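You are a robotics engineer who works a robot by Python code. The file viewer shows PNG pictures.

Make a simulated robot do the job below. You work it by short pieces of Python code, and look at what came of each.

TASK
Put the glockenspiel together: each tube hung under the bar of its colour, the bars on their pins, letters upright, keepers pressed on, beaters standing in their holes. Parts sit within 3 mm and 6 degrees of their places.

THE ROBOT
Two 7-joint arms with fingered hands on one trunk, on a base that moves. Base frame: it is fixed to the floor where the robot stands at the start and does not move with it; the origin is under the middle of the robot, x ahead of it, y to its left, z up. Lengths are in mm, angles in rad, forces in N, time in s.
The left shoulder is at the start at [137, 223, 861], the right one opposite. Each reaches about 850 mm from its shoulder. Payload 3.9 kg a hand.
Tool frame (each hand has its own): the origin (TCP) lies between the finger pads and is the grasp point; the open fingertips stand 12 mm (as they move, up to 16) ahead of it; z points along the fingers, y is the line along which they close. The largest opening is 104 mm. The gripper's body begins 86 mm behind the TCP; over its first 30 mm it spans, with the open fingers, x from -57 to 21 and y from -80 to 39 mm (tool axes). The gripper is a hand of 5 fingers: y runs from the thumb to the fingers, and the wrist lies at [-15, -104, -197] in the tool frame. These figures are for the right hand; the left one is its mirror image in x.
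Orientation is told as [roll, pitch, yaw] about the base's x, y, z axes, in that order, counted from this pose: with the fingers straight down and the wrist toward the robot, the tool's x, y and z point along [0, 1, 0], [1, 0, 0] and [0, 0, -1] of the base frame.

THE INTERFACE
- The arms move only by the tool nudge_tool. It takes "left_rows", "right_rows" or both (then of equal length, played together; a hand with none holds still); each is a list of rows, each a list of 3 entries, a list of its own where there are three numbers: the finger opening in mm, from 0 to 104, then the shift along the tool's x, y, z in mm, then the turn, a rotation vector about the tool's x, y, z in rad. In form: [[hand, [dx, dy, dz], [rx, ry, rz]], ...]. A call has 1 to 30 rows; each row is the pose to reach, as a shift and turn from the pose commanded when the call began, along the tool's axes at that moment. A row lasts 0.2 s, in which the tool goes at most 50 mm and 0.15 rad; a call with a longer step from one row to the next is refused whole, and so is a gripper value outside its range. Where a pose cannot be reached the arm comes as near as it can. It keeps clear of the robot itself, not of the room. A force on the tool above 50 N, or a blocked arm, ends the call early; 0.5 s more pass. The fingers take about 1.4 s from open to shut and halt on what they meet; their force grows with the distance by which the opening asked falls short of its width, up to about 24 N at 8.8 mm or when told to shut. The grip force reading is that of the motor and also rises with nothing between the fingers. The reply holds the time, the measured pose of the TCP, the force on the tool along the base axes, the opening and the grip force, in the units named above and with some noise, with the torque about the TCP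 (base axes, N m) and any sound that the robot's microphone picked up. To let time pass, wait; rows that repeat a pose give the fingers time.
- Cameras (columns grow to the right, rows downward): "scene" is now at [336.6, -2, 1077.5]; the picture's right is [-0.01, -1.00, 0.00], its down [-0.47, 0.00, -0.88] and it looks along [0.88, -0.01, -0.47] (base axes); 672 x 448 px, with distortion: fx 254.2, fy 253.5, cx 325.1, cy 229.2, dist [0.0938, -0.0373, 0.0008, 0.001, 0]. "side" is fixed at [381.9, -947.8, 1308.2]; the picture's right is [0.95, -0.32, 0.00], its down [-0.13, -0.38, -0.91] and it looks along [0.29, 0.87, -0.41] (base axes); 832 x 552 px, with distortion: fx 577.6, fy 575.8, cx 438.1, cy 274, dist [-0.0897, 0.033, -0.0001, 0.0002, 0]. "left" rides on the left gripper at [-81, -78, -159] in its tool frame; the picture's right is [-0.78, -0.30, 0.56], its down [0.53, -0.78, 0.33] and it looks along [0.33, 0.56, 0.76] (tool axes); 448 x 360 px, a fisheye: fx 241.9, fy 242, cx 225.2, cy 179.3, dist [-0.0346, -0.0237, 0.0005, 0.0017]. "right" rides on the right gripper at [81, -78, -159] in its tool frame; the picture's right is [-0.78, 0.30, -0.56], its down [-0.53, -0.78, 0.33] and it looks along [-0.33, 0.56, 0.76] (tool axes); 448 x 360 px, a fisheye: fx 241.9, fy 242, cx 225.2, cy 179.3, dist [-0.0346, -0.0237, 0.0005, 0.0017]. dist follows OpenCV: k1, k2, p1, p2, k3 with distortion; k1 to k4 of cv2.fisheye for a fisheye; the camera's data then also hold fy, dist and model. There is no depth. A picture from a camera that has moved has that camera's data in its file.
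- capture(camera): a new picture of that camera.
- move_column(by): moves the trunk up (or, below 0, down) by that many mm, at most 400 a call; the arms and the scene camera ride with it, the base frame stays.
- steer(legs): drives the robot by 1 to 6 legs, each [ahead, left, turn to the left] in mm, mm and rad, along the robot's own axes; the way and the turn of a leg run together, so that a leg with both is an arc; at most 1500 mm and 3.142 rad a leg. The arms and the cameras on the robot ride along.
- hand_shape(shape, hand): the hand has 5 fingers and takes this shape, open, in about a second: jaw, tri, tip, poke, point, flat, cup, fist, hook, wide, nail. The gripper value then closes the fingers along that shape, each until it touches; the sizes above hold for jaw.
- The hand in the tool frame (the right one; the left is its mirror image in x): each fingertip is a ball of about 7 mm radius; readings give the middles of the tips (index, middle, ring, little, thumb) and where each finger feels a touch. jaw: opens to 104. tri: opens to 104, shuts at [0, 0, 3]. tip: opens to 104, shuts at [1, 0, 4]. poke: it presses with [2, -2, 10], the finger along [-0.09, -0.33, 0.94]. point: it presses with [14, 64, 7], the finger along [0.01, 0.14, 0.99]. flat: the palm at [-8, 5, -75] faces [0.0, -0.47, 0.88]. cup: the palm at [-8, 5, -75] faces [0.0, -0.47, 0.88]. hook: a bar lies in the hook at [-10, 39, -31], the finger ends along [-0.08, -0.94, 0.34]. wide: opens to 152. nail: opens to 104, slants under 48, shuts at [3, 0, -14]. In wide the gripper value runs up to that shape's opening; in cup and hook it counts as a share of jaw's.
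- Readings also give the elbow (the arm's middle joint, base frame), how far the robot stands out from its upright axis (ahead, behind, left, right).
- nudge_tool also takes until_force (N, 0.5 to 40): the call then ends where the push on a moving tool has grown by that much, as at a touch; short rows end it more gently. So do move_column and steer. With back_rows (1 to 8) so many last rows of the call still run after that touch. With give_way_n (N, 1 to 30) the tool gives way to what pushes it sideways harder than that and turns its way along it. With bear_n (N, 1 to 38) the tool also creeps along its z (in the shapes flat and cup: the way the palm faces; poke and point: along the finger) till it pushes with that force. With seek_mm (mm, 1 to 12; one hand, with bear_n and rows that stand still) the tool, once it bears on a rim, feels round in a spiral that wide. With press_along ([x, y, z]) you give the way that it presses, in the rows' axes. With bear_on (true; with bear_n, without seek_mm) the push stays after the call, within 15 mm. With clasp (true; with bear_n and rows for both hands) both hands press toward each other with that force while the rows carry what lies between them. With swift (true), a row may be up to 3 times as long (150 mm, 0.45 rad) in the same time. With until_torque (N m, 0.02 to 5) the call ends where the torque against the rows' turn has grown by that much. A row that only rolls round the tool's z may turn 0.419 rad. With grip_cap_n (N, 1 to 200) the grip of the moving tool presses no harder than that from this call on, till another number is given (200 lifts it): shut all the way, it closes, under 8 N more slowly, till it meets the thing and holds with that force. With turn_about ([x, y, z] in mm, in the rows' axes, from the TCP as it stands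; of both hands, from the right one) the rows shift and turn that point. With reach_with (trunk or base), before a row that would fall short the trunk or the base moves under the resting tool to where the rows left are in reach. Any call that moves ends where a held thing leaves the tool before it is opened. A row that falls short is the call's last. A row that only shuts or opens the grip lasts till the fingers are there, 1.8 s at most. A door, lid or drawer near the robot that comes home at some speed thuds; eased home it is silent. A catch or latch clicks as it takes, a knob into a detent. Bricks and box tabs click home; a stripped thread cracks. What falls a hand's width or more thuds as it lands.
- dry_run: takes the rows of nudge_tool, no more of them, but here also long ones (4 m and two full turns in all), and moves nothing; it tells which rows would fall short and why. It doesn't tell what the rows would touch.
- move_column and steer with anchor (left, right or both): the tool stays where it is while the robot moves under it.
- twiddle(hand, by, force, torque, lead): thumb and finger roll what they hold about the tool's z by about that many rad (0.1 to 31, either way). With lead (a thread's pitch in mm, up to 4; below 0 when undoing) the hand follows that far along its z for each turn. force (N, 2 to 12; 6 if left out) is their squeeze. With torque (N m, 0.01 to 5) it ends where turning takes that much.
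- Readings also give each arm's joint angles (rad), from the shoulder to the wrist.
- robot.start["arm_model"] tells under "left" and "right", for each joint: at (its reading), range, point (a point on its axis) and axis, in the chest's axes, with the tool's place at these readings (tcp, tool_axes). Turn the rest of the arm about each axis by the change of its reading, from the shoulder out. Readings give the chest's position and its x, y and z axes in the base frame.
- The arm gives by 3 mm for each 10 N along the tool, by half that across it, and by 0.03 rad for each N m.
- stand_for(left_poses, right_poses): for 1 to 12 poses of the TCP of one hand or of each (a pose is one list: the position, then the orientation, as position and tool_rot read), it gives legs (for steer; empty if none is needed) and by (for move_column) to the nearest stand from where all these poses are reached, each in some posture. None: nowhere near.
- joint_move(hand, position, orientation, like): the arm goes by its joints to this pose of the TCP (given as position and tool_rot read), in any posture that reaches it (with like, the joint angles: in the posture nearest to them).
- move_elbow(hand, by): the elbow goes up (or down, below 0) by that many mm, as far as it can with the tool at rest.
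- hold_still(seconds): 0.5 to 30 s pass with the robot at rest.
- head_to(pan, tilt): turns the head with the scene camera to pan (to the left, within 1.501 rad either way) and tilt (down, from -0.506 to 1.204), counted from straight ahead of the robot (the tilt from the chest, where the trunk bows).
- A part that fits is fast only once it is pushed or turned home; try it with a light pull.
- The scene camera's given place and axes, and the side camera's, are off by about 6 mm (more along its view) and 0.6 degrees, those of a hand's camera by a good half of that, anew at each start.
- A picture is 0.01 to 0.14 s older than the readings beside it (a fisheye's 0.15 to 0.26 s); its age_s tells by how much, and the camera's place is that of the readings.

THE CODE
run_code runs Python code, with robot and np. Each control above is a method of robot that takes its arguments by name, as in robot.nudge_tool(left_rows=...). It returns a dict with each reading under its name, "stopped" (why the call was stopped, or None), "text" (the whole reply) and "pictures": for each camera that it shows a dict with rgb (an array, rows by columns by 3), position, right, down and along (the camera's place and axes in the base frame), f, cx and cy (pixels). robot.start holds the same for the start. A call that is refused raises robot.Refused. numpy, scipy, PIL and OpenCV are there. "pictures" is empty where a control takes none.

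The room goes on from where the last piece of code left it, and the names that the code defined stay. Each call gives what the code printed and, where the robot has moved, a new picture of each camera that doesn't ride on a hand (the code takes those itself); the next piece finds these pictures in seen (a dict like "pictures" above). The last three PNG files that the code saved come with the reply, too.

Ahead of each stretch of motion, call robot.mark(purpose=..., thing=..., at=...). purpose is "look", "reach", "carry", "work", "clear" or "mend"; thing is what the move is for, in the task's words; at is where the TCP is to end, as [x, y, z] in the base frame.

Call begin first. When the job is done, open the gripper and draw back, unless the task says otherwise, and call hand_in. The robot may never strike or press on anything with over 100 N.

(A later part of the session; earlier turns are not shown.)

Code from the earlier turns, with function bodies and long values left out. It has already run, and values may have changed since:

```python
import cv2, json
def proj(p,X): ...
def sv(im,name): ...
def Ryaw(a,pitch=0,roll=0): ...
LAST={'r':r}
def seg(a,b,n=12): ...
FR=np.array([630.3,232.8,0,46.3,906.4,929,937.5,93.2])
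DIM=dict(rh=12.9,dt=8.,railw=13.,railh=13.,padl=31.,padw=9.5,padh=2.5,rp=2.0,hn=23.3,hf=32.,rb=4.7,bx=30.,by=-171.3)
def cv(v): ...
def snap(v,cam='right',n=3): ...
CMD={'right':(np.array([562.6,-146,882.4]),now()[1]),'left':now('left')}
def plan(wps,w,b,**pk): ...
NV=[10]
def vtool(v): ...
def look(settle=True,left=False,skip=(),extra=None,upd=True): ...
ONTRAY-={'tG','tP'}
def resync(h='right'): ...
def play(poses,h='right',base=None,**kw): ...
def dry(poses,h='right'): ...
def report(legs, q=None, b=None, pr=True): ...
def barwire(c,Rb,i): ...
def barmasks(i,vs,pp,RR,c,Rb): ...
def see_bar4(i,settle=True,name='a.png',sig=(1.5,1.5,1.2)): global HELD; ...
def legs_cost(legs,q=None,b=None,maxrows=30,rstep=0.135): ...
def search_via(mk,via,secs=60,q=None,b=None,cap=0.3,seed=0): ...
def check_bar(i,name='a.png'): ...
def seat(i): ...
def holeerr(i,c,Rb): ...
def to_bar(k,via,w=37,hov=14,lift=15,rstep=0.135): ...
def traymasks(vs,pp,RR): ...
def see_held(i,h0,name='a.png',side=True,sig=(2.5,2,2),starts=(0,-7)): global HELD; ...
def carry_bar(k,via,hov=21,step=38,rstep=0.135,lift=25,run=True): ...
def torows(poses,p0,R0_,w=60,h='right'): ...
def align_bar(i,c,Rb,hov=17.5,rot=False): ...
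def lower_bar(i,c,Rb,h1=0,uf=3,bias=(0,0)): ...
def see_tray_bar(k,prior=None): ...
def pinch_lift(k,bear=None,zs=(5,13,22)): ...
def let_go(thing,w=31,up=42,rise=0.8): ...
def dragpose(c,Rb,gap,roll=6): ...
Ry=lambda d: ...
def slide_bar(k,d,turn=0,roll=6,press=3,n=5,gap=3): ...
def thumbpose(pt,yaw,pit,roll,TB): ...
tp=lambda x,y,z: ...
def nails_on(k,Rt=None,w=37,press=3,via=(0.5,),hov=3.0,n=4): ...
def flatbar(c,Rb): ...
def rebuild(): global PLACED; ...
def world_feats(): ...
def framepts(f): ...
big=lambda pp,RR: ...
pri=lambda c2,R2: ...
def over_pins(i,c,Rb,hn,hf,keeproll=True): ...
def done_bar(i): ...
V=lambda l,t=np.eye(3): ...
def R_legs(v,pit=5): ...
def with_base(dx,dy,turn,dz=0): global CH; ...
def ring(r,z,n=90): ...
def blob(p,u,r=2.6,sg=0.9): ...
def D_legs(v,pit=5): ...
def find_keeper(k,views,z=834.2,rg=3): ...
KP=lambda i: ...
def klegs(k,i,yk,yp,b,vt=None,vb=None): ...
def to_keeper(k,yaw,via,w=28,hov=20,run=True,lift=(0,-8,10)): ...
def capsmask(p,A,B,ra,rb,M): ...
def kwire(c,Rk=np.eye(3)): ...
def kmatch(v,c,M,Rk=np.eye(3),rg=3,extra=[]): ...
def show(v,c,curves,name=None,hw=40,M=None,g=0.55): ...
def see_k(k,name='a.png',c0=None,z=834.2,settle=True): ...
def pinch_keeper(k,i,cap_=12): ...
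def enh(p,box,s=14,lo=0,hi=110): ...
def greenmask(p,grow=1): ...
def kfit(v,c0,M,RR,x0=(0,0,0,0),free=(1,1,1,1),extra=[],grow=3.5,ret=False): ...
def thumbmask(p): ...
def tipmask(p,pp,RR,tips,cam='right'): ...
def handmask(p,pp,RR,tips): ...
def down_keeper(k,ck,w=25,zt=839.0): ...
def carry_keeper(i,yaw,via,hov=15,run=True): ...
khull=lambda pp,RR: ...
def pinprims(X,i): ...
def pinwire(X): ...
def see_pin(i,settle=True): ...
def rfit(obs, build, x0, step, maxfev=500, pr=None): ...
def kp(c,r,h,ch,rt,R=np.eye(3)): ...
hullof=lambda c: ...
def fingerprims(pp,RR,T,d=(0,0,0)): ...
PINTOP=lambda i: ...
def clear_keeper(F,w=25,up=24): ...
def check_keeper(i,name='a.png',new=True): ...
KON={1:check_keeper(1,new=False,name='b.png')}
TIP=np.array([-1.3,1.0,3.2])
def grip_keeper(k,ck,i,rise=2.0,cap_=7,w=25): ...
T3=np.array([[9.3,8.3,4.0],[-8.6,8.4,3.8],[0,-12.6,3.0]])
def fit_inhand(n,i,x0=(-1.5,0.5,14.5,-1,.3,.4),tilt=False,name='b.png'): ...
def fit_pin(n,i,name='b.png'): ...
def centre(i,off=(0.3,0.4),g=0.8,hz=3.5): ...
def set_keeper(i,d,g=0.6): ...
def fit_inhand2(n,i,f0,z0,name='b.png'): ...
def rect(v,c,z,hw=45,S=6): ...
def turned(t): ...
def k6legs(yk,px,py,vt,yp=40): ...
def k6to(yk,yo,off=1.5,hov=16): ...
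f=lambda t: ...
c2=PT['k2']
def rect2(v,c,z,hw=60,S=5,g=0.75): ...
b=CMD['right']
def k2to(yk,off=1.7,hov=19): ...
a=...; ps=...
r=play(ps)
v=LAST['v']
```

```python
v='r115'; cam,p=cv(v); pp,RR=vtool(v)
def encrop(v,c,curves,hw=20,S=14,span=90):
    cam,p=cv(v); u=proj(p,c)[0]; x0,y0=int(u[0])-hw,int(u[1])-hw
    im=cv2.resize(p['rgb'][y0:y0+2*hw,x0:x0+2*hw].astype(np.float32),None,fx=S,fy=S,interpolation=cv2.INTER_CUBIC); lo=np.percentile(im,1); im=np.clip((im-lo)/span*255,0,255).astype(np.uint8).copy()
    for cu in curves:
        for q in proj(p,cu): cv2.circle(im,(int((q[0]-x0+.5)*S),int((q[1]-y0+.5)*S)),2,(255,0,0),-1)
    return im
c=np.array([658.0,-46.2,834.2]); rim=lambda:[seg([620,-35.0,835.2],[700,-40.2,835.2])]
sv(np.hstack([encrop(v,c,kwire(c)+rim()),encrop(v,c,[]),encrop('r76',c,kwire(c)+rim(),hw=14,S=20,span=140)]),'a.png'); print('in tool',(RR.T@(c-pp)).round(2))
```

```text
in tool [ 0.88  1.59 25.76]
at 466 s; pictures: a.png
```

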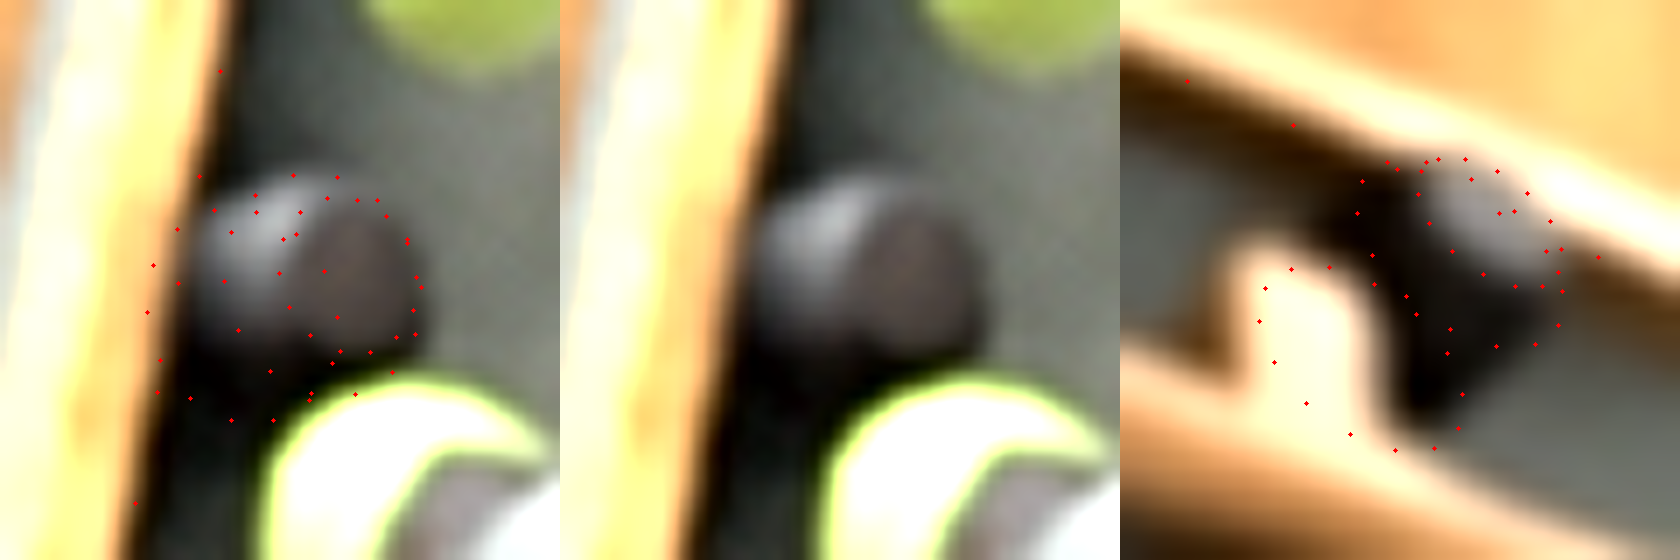

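```python
ck=np.array([658.1,-46.4,834.2]); b=CMD['right']; Rg=Ryaw(-17.5); a=ck-Rg@[1.4,1.0,0]; a[2]=b[0][2]-15.8; H=15.8; print(a-b[0])
r=play([(a+[0,0,H*t],Rg,20) for t in(0.72,0.35,0.12,0)],until_force=2)
v=look(skip=('k2',)); pp,RR=vtool(v); print('keeper in tool',(RR.T@(ck-pp)).round(1))
sv(np.hstack([encrop(v,ck,kwire(ck)+rim(),hw=28,S=10,span=170),encrop(v,ck,[],hw=28,S=10,span=170)]),'b.png'); print(LAST['r']['right_fingertips'],LAST['r'].get('right_touch'))
```

```text
[  0.5   -0.87 -15.8 ]
t 467.2  | at [657.5 -47.9 842.6] off aim [ 0.7 -0.5 -1.5] [-0.34  0.02 -0.16] | F [-0.3, -0.2, -0.3]  w 19.6 gf 0.0 | q [ 0.88  1.05 -1.36  2.09  0.54 -1.76  2.16] elb z 1103
r116 right 2 feats, med 0.03 px shift [ 0.1 -0.2 -0.3] [-0.02  0.01  0.02]
tool seen [657.98 -47.8  841.91] minus cmd [ 1.25 -0.37 -2.25] [-0.33  0.03 -0.19]
keeper in tool [ 1.4 -0.3  7.7]
[[7.9, 17.6, 3.5], [-8.4, 16.8, 3.8], [-25.7, -6.6, -54.8], [-36.0, -7.9, -61.2], [0.3, -17.4, 4.1]] None
at 468 s; pictures: scene, side, b.png
```

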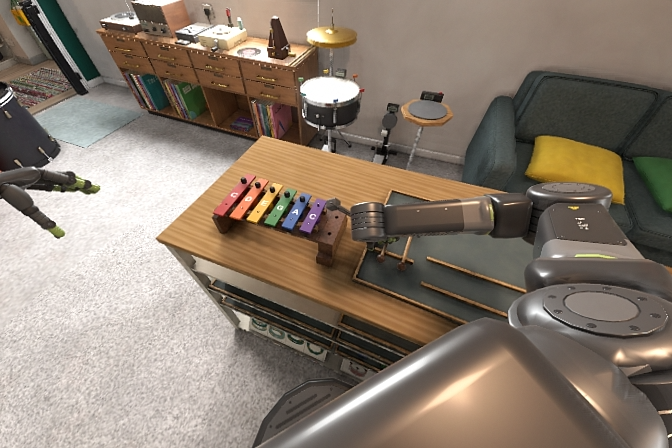

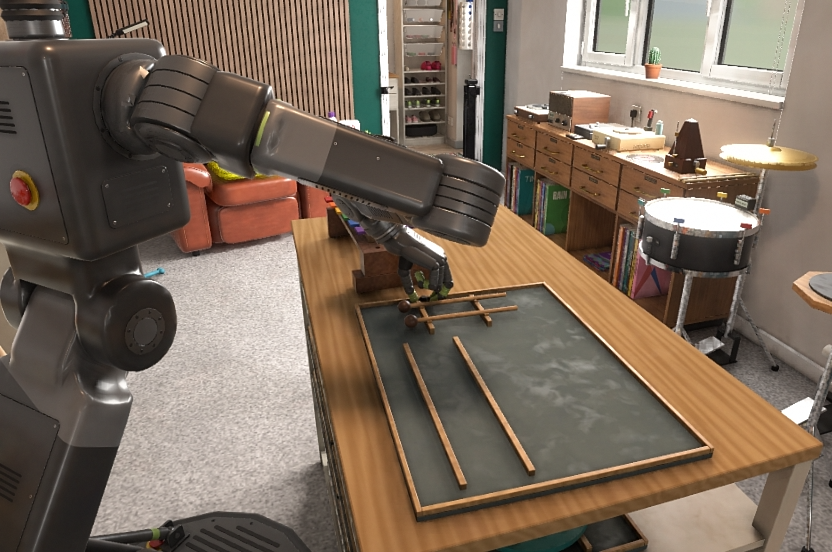

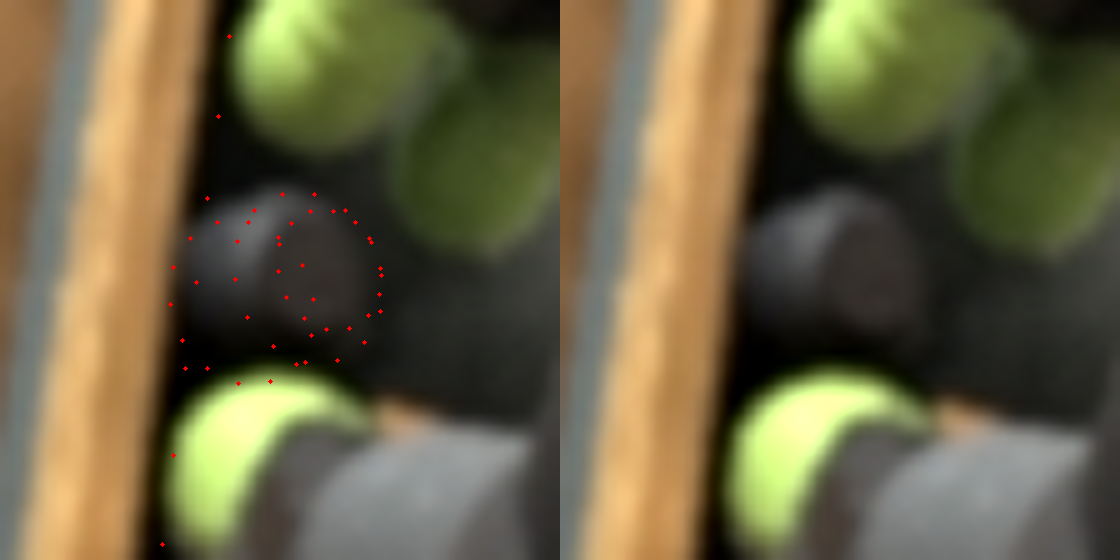

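```python
b=CMD['right']
r=play([(b[0]+b[1]@[0.4,-0.5,0]+[0,0,0.7],b[1],0)]*3,grip_cap_n=7); print(r['right_fingertips'])
v=look(skip=('k2',)); pp,RR=vtool(v); print(LAST['r']['right_touch'],LAST['r']['right_mean force'],LAST['r']['right_grip_width'])
sv(np.hstack([encrop(v,ck,kwire(ck)+rim(),hw=28,S=10,span=170),encrop(v,ck,[],hw=28,S=10,span=170)]),'b.png')
```

```text
t 469.3  | at [656.7 -47.9 843.5] off aim [-0.9 -0.6  0.9] [ 0.04 -0.06  0.1 ] | F [0.0, 2.1, 1.1] [-0.09, 0.21, 0.87] w 4.1 gf 6.3 | q [ 0.88  1.05 -1.36  2.09  0.54 -1.77  2.16] elb z 1106
    ['right_touch: [[7.7, 6.9, 4.9], -, -, -, [1.0, -5.9, 3.6]]']
[[8.0, 11.0, 4.8], [-8.9, 4.7, 3.0], [-25.4, -6.8, -61.1], [-35.9, -8.0, -66.9], [-0.9, -10.9, 3.3]]
r117 right 1 feats, med 0.00 px shift [0.7 0.4 0.4] [ 0.01 -0.    0.  ]
tool seen [656.95 -47.35 843.49] minus cmd [-0.67 -0.08  0.88] [ 0.04 -0.06  0.1 ]
[[8.3, 7.6, 5.5], None, None, None, [0.6, -5.6, 4.8]] [-0.63, 0.34, 1.25] 3.5
at 470 s; pictures: scene, side, b.png
```

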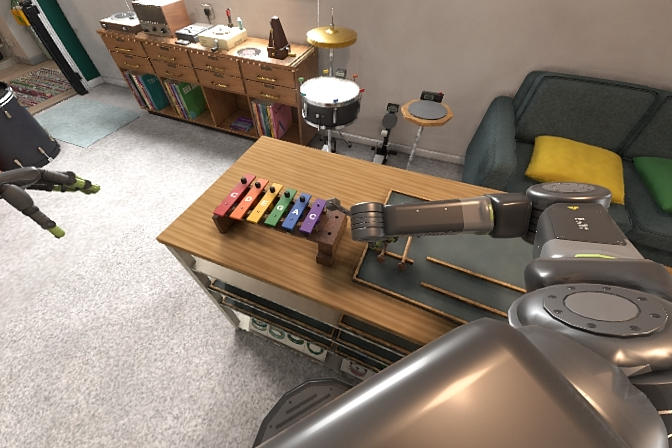

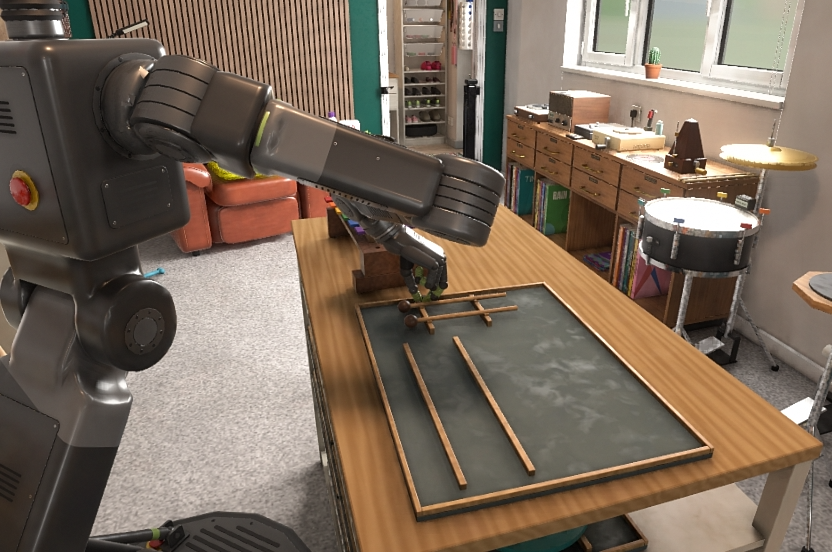

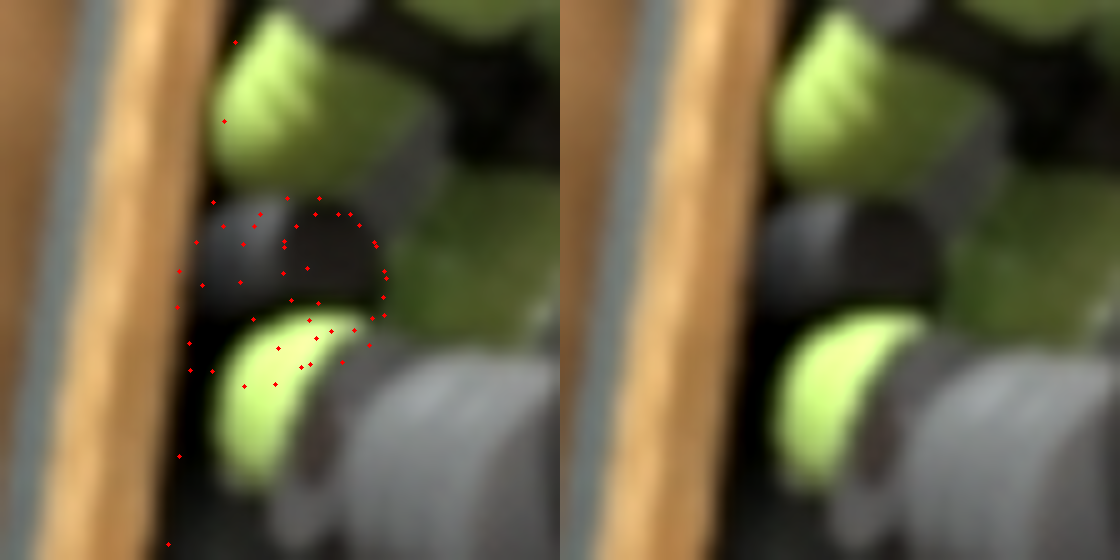

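```python
b=CMD['right']; robot.mark(purpose='work',thing='keeper',at=(b[0]+[16,-5.5,0]).round(1).tolist())
r=play([(b[0]+s,b[1],0) for s in([1,-0.2,2.0],[7,-1,2.5],[13,-3,2],[16,-5.5,0.6],[16,-5.5,-0.5])])
v=look(skip=('k2',)); pp,RR=vtool(v); print(LAST['r']['right_touch'],LAST['r']['right_mean force'],LAST['r']['right_grip_width'])
c=pp+RR@[2.2,0.6,9.3]; rim=lambda:[seg([620,-35.0,835.2],[720,-41.5,835.2])]
sv(np.hstack([encrop(v,c,kwire(c)+rim(),hw=28,S=10,span=170),encrop(v,c,[],hw=28,S=10,span=170)]),'b.png')
```

```text
t 471.1  | at [671.8 -54.1 843.4] off aim [-1.1 -1.3  0.4] [0.02 0.15 0.06] | F [-0.2, 0.1, 1.3]  w 5.0 gf 7.4 | q [ 0.88  1.08 -1.35  2.06  0.55 -1.72  2.12] elb z 1110
    ['right_touch: [[7.0, 7.9, 5.5], -, -, -, [1.7, -5.2, 4.1]]']
r118 right 1 feats, med 0.00 px shift [0.7 0.7 0.4] [ 0.01 -0.    0.  ]
tool seen [672.48 -53.47 843.39] minus cmd [-0.47 -0.62  0.4 ] [-0.01  0.13  0.03]
[[6.5, 6.5, 5.2], None, None, None, [1.8, -5.9, 3.7]] [-0.93, 0.35, 1.71] 5.0
at 472 s; pictures: scene, side, b.png
```

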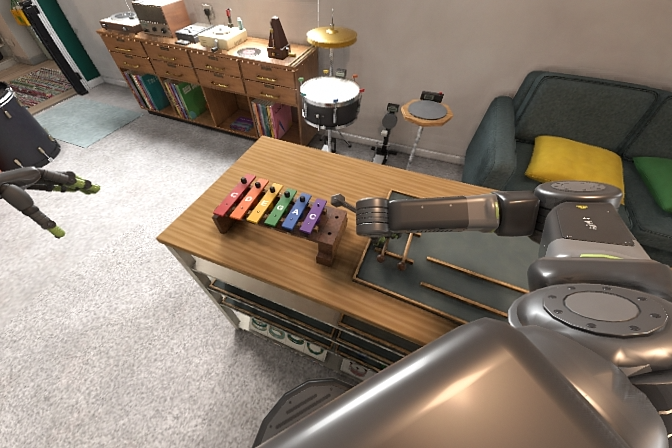

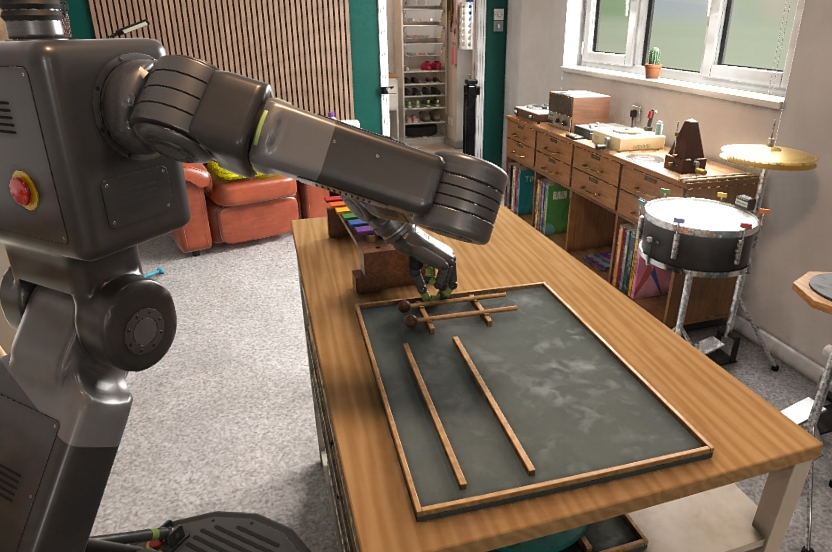

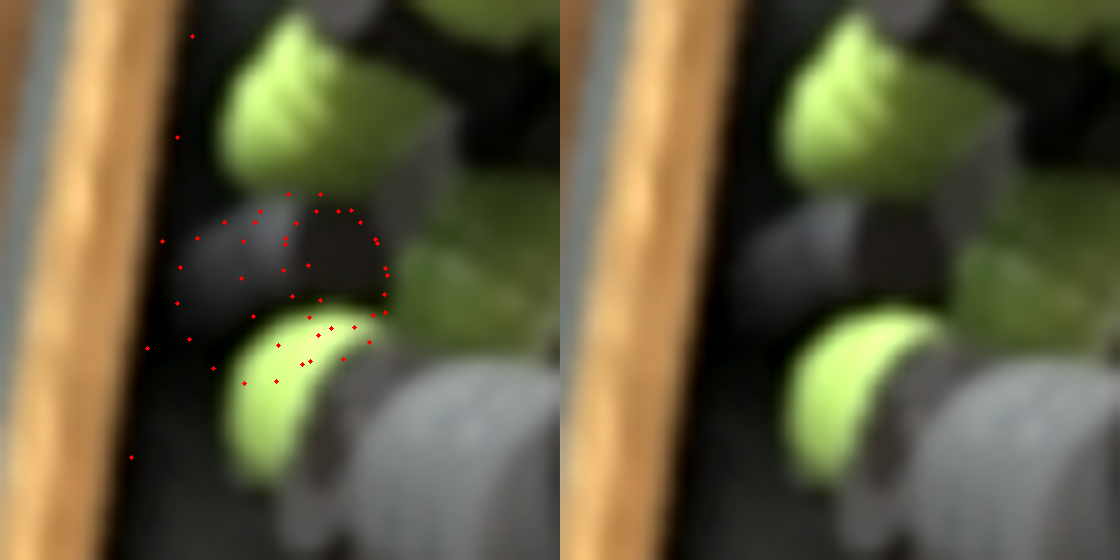

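```python
b=CMD['right']; s=b[1]@[2.5,-0.3,0]+[0,0,0.3]; robot.mark(purpose='reach',thing='keeper',at=(b[0]+s).round(1).tolist())
r=play([(b[0],b[1],15),(b[0]+s*.6,b[1],15),(b[0]+s,b[1],15)])
v=look(skip=('k2',)); pp,RR=vtool(v); print(LAST['r'].get('right_touch'),LAST['r']['right_mean force'],LAST['r']['right_grip_width'])
sv(np.hstack([encrop(v,c,kwire(c)+rim(),hw=28,S=10,span=170),encrop(v,c,[],hw=28,S=10,span=170)]),'b.png'); print((RR.T@(c-pp)).round(1))
```

```text
t 473.6  | at [673.  -52.4 842.9] off aim [ 0.  -1.4 -0.8] [-0.07 -0.07 -0.03] | F [-0.9, 0.3, -0.9]  w 15.7 gf 0.0 | q [ 0.89  1.08 -1.35  2.06  0.55 -1.72  2.12] elb z 1110
r119 right 2 feats, med 0.05 px shift [ 0.8  0.1 -0.7] [-0.03  0.02  0.04]
tool seen [674.13 -51.3  842.33] minus cmd [ 1.17 -0.3  -1.34] [-0.05 -0.07 -0.06]
None [0.15, 0.31, 0.02] 15.7
[-0.4 -0.3  8.3]
at 474 s; pictures: scene, side, b.png
```

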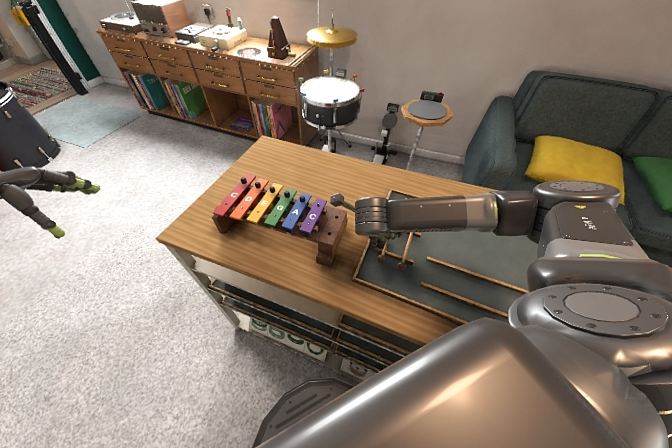

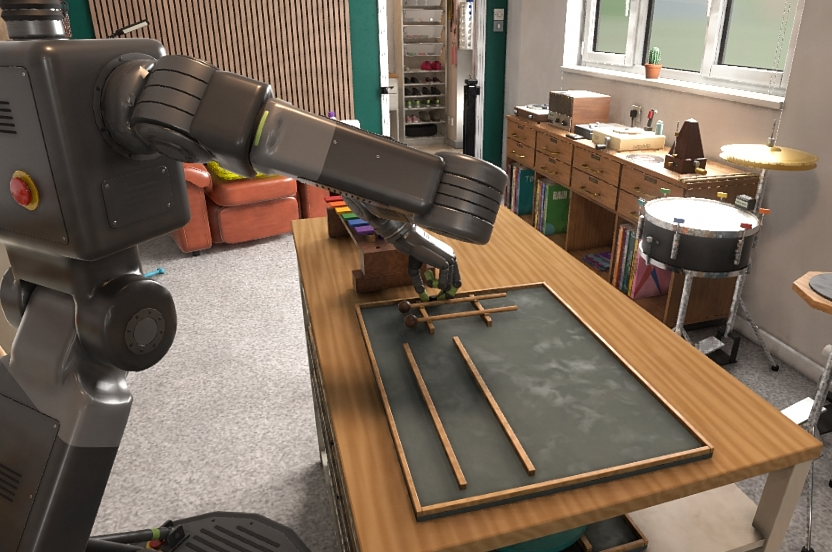

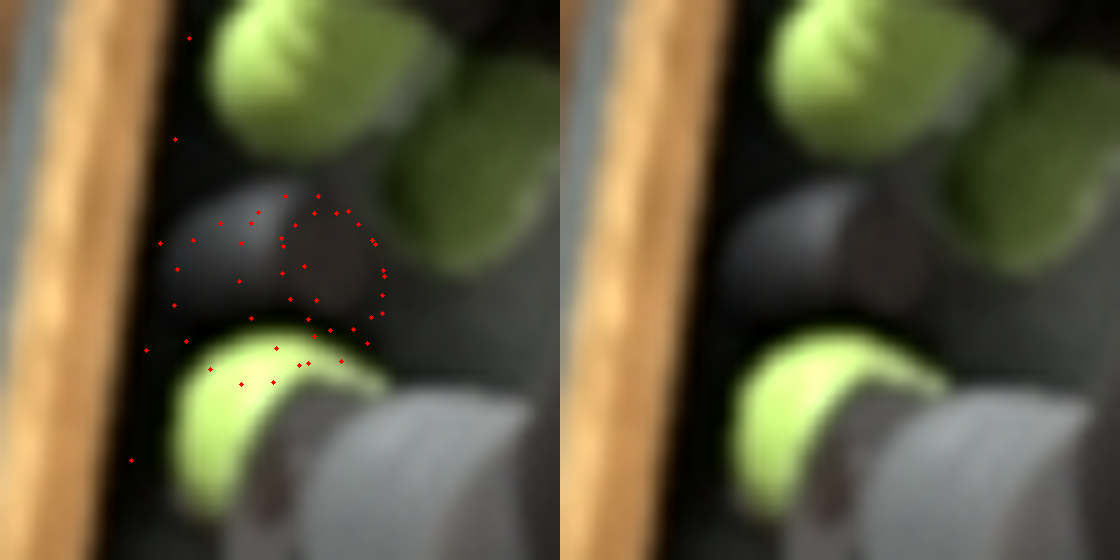

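```python
b=CMD['right']
r=play([(b[0]+b[1]@[1.1,0,0]+[0,0,0.2],b[1],0)]*3,grip_cap_n=7); print(r['right_fingertips'])
t=r.get('right_touch'); assert t and all(t[j] is not None for j in(0,1,4)),'not three contacts'
ONTRAY.discard('k2'); robot.mark(purpose='carry',thing='keeper',at=(PINTOP(6)+[0,0,4]).round(1).tolist()); b=CMD['right']
r=play([(b[0]+[0,0,z],b[1],0) for z in(6,18,34)]); t=r.get('right_touch'); assert t and all(t[j] is not None for j in(0,1,4)),'lost'
resync(); HK=np.array([-0.5,0.7,15.5]); b=CMD['right']; Rt=Ryaw(32); a=PINTOP(6)+[0,0,12]-Rt@HK
wps=V([(672,-46,945,-8),(672,55,985,12)])+[(a+[0,-12,14],Rt),(a,Rt)]; report([('carry',wps)]); ps=plan(wps,0,b,blend=28,rstep=0.135); print(len(ps),dry(ps)); print(np.round([p[0] for p in ps]))
```

```text
t 475.1  | at [672.8 -52.5 843.2] off aim [-1.7 -2.2  0.7] [ 0.08 -0.03  0.05] | F [0.9, -0.1, 1.0] [-0.03, -0.02, 0.5] w 6.5 gf 5.2 | q [ 0.89  1.07 -1.35  2.06  0.55 -1.73  2.12] elb z 1108
    ['right_touch: [[7.6, 6.4, 4.8], [-4.7, 5.9, 5.0], -, -, [1.9, -5.7, 3.4]]']
[[9.2, 11.0, 4.0], [-9.5, 7.7, 4.0], [-24.5, -6.9, -58.2], [-36.3, -8.7, -65.2], [0.9, -10.6, 2.3]]
t 476.4  | at [674.6 -49.9 877.6] off aim [0.1 0.4 1.1] [0.08 0.03 0.07] | F [0.0, -0.3, 0.4]  w 6.9 gf 5.7 | q [ 0.95  1.1  -1.32  2.1   0.61 -1.78  2.09] elb z 1127
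    ['right_touch: [[6.8, 6.2, 3.5], [-4.1, 6.1, 5.1], -, -, [-0.1, -5.7, 2.3]]']
  carry    rows 10 err 0.0 margin 0.22 (j6) maxstep 0.11 elbow z 1129..1152 end 1141 q [ 1.2   0.88 -1.28  1.94  0.73 -1.45  1.28]
10 every row is in reach
[[674. -49. 889.]
 [673. -48. 915.]
 [672. -37. 947.]
 [672.  -3. 962.]
 [672.  32. 976.]
 [671.  61. 984.]
 [668.  80. 981.]
 [665.  99. 978.]
 [664. 114. 971.]
 [664. 121. 963.]]
at 476 s; pictures: scene, side
```

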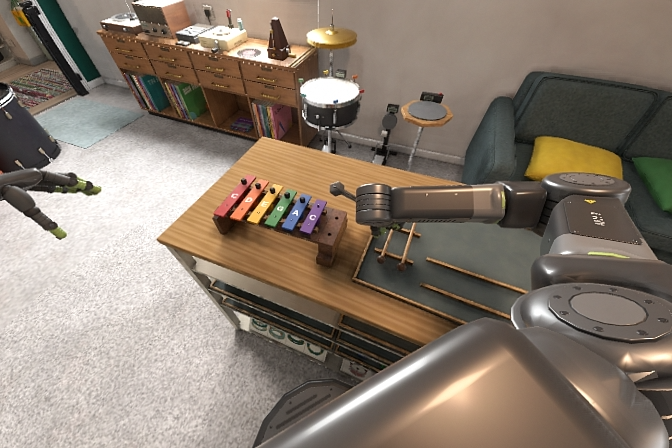

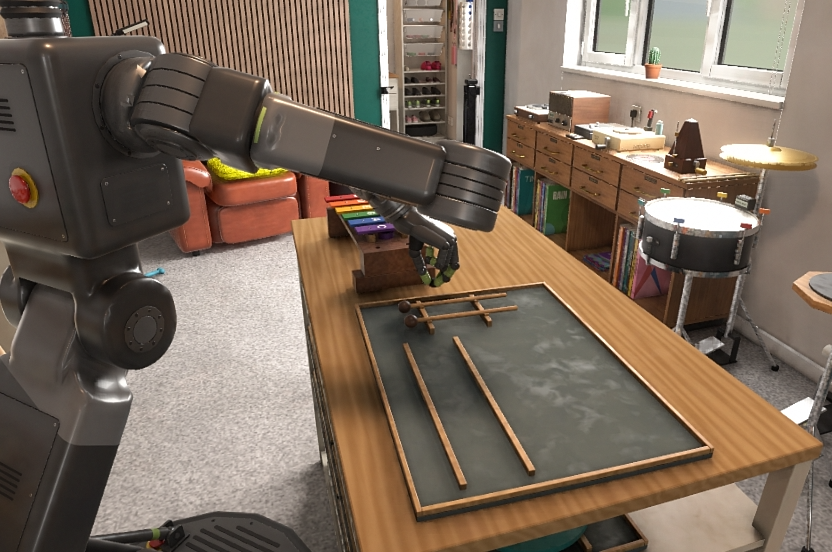

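```python
r=play(ps)
d=see_pin(6); kb=fit_inhand2(NV[0],6,(-0.5,1.0),15.5); x=fit_inhand(NV[0],6,x0=(0,1.0,15.5,-1,1,.4),tilt=True,name='c.png'); print(LAST['r']['right_fingertips'],LAST['r']['right_touch'])
```

```text
t 478.8  | at [661.5 119.1 960.4] off aim [-2.4 -1.9 -2.6] [ 0.33  0.02 -0.3 ] | F [0.0, -0.6, 0.1]  w 4.8 gf 6.7 | q [ 1.19  0.88 -1.26  1.96  0.72 -1.47  1.3 ] elb z 1137
    ['right_touch: [[6.9, 5.6, 5.3], [-4.4, 4.0, 4.2], -, -, [0.3, -6.7, 4.5]]']
r120 right 20 feats, med 0.17 px shift [ 0.2 -1.7 -0.2] [0.13 0.06 0.14]
tool seen [661.47 119.02 960.32] minus cmd [-2.37 -1.96 -2.74] [ 0.57 -0.11 -0.4 ]
l120 left 24 feats, med 0.12 px shift [ 0.3 -0.6  0.2] [0.02 0.03 0.03]
keeper bottom minus pin top [-2.34 -1.81  9.26]
120 keeper bottom in tool [-0.54  1.15 17.04] fingers [-1.75  1.23 -0.56] tilt [1.3 4.6] rest [ 0.34 -0.27  0.21  0.34 -0.21] minus pin [-1.94 -1.59  7.72]
120 keeper bottom in tool [-0.1   0.61 16.07] fingers off [-2.22  1.37  0.12] [0.2  3.52] minus pin [-2.63 -1.51  8.69]
[[9.2, 11.0, 4.0], [-9.0, 7.4, 3.4], [-24.5, -4.0, -66.0], [-36.2, -5.5, -71.7], [-0.1, -10.9, 2.5]] [[6.3, 5.3, 4.9], [-5.2, 3.5, 3.1], None, None, [-0.3, -6.0, 4.3]]
at 479 s; pictures: scene, side, a.png, b.png, c.png
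```

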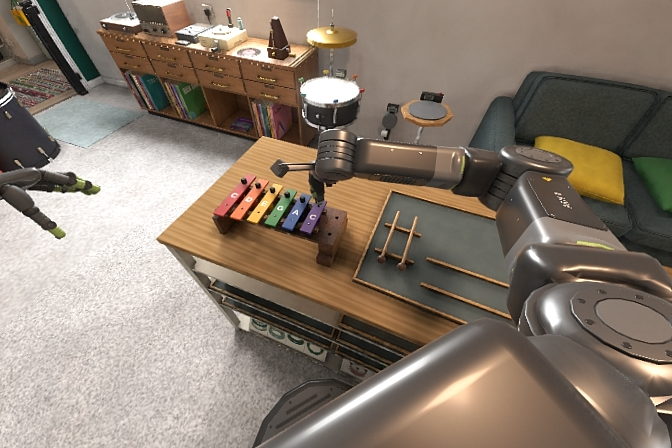

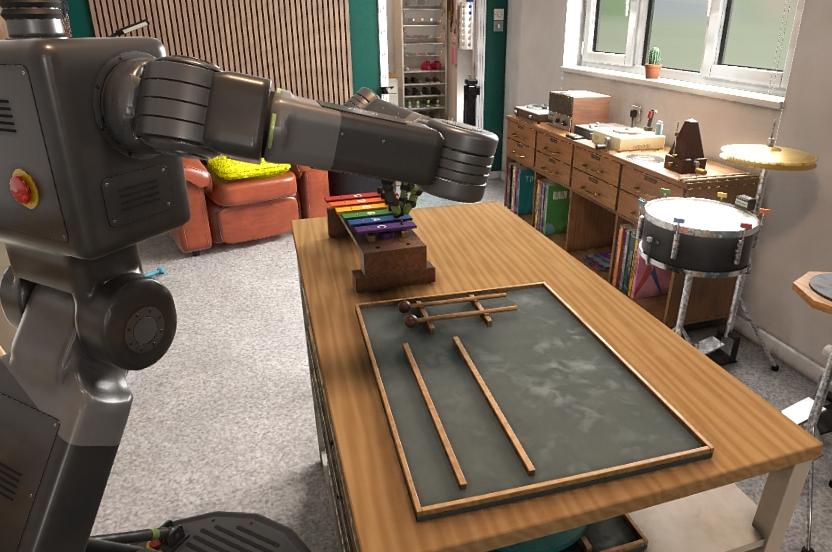

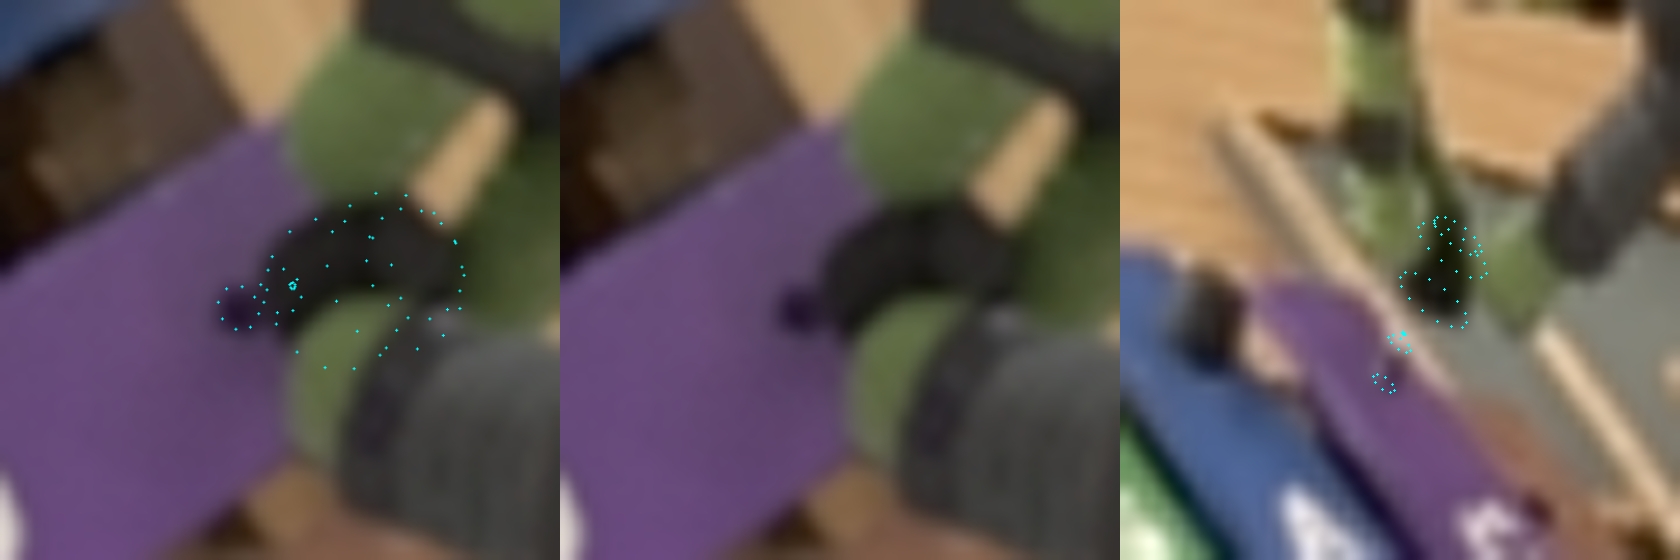

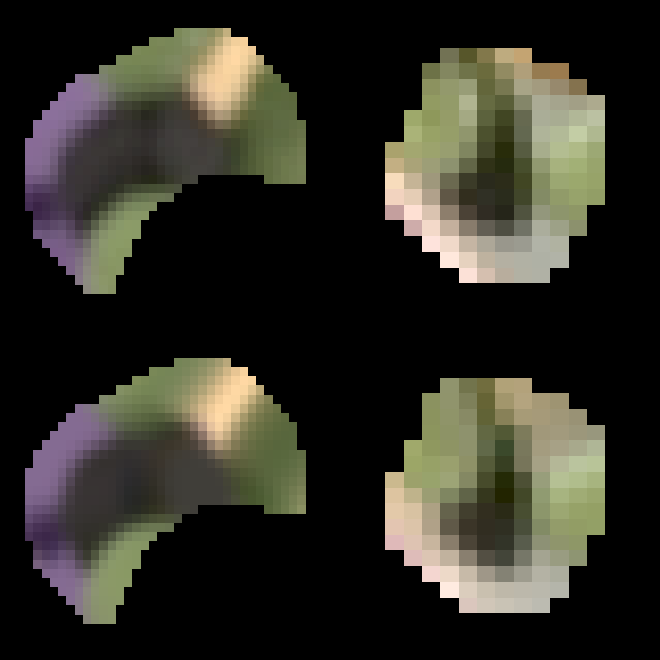

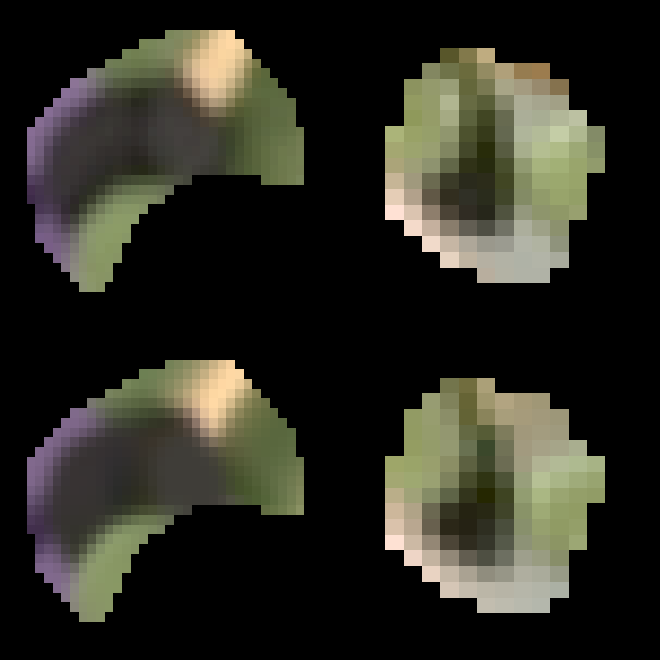

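```python
HK=np.array([-0.2,0.6,16.1])
d=centre(6,off=(0.1,0.0),g=0.75,hz=3.2); print(d)
```

```text
off [-2.69 -1.6   8.66]
t 480.1  | at [664.5 120.9 956.7] off aim [1.  0.7 1.8] [-0.2   0.06  0.09] | F [-0.4, -0.3, -0.2]  w 4.8 gf 7.2 | q [ 1.2   0.88 -1.3   1.95  0.71 -1.44  1.31] elb z 1140
    ['right_touch: [[6.5, 6.3, 5.2], [-5.0, 4.1, 3.5], -, -, [-0.3, -5.7, 3.5]]']
r121 right 21 feats, med 0.20 px shift [-0.1 -0.6  0.1] [0.12 0.02 0.21]
tool seen [663.79 120.9  955.93] minus cmd [0.3  0.68 1.07] [ 0.03  0.02 -0.03]
l121 left 24 feats, med 0.15 px shift [ 0.2 -0.8 -0.2] [0.03 0.01 0.01]
keeper bottom minus pin top [-0.28  0.29  4.27]
[-0.38  0.29  4.27]
at 481 s; pictures: scene, side, a.png
```

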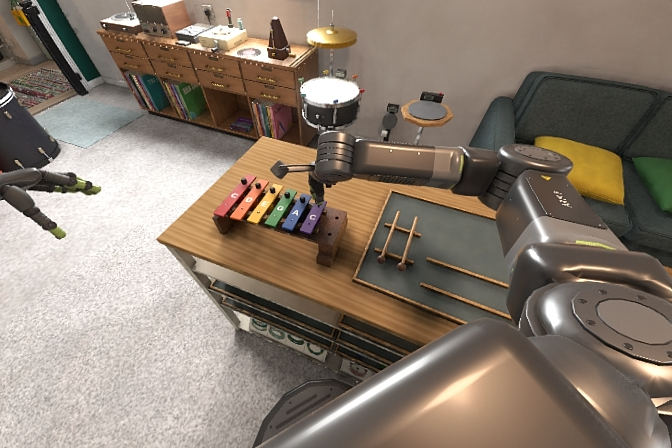

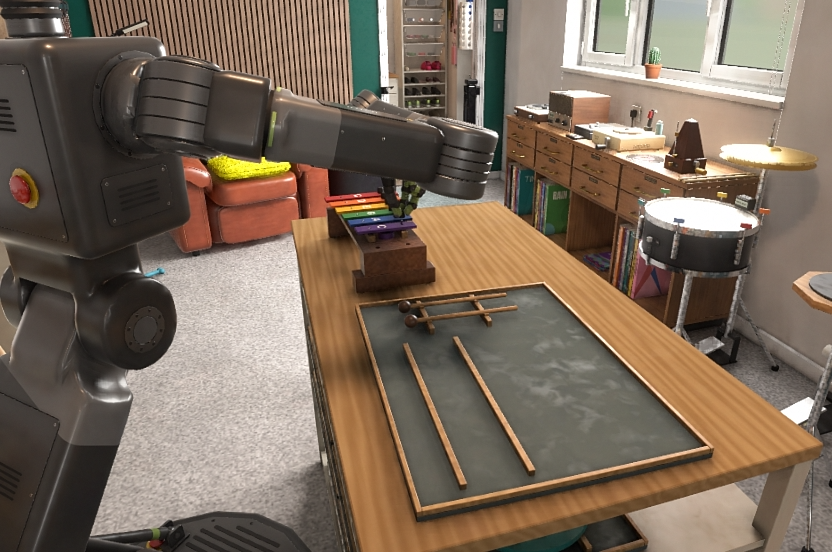

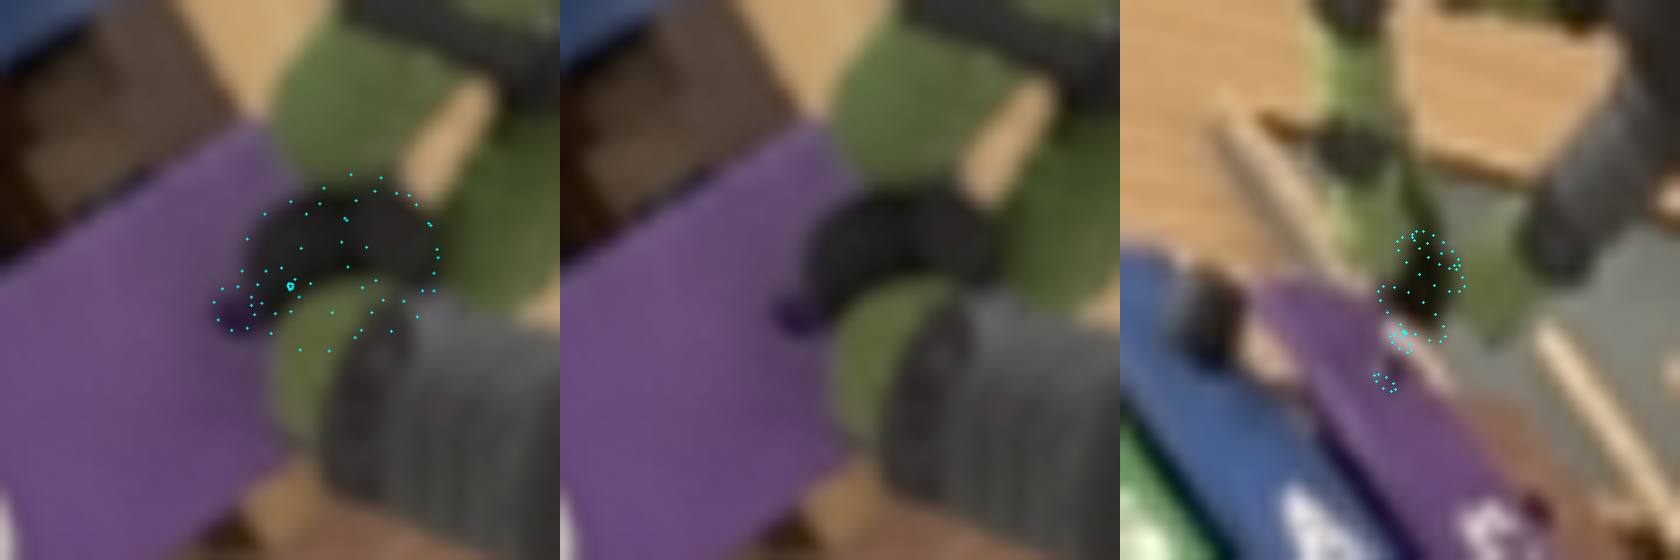

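```python
r,ok=set_keeper(6,d,g=0.6); print(ok)
```

```text
t 482.1 STOP stopped in row 5 (right hand): the force on the tool changed by as much as was asked; the commanded pose now l | at [664.1 120.8 949. ] off aim [0.1 0.1 8.3] [-0.24  0.15  0.16] | F [-0.7, -1.1, -0.8]  w 5.0 gf 6.8 | q [ 1.18  0.88 -1.3   1.94  0.7  -1.44  1.31] elb z 1138
    ['right_touch: [[5.6, 6.5, 4.1], [-4.6, 4.1, 4.0], -, -, [0.3, -6.5, 4.7]]']
depth -2.7
r122 right 21 feats, med 0.22 px shift [ 0.2 -0.4  0.3] [0.17 0.1  0.28]
tool seen [664.16 121.39 948.96] minus cmd [ 0.03  0.58 -0.05] [ 0.26 -0.18 -0.14]
l122 left 23 feats, med 0.15 px shift [ 0.1 -0.6  0.1] [ 0.03 -0.    0.03]
keeper bottom minus pin top [ 0.11  0.78 -2.71]
False
at 483 s; pictures: scene, side, a.png
```

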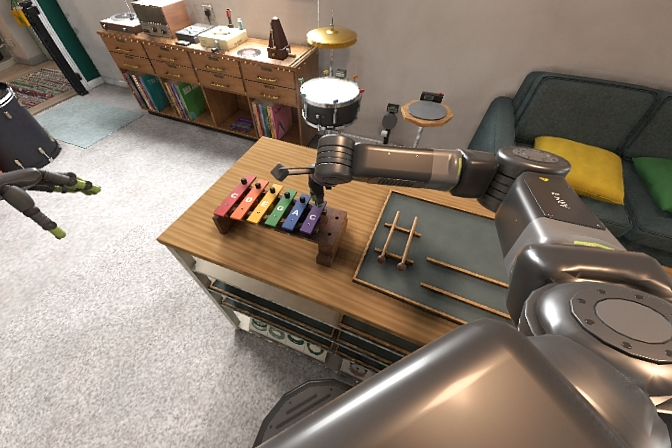

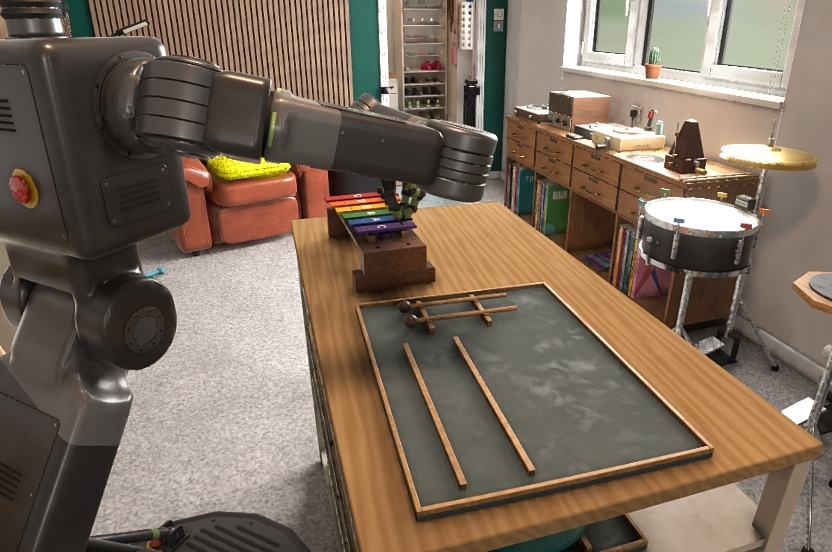

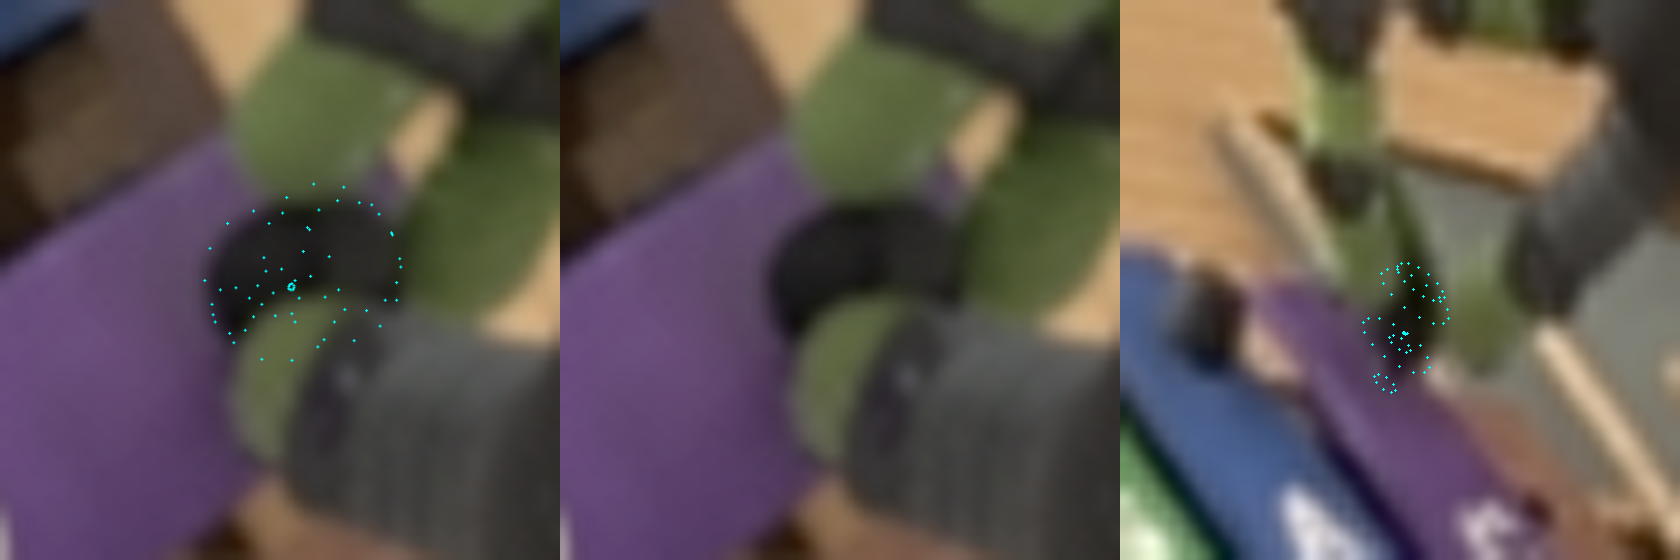

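```python
print(LAST['r']['right_mean force'])
b=CMD['right']; s=np.array([-0.1,-0.7,0])
r=play([(b[0]+s+[0,0,-z],b[1],0) for z in(0.5,2.5,5,7,8.5)],until_force=5)
dep=r['right_position'][2]-16.1-935.6; print('depth',dep)
if dep<-8:
    sn='snap' in r['text']
    resync(); b=CMD['right']; robot.mark(purpose='work',thing='keeper',at=(b[0]-[0,0,1]).round(1).tolist())
    r=play([(b[0],b[1],0)]*4,bear_n=7)
    if sn or 'snap' in r['text']:
        r=clear_keeper(4.5,w=22,up=26); KON[6]=check_keeper(6)
```

```text
[-0.66, -1.21, -0.53]
t 484.0  | at [665.5 119.4 941.5] off aim [ 1.4 -1.2  1. ] [-0.29  0.16  0.12] | F [-1.6, -0.8, 1.3]  w 5.6 gf 6.7 | q [ 1.17  0.88 -1.3   1.93  0.68 -1.42  1.31] elb z 1132
    ['right_touch: [[7.2, 6.6, 3.9], [-4.0, 3.6, 4.0], -, -, [0.3, -6.7, 3.9]]']
depth -8.700000000000045
t 485.2  | at [664.5 120.5 940.3] off aim [-1.   1.  -1.1] [ 0.25 -0.17 -0.01] | F [-2.5, -2.3, 7.0] [-2.04, -1.56, 4.81] w 6.4 gf 7.2 | q [ 1.16  0.88 -1.3   1.93  0.68 -1.41  1.31] elb z 1132
    ['right_touch: [[6.5, 4.8, 4.0], [-3.4, 4.9, 3.2], -, -, [0.4, -7.8, 4.4]]', 'heard: snap']
t 486.4  | at [665.4 119.9 967. ] off aim [ 0.9 -0.6 -3.2] [-0.15  0.17 -0.1 ] | F [-0.1, 0.3, 0.0]  w 20.5 gf 0.1 | q [ 1.21  0.89 -1.27  1.95  0.73 -1.46  1.29] elb z 1142
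r123 right 23 feats, med 0.27 px shift [ 0.1 -0.4 -0.2] [0.09 0.16 0.01]
tool seen [665.46 119.82 967.07] minus cmd [ 0.08 -0.11  0.11] [-0.02 -0.19 -0.02]
l123 left 24 feats, med 0.14 px shift [ 0.3 -0.9 -0.2] [ 0.02 -0.01  0.01]
l123 [-0.3   0.06] 0.069
at 487 s; pictures: scene, side, a.png
```

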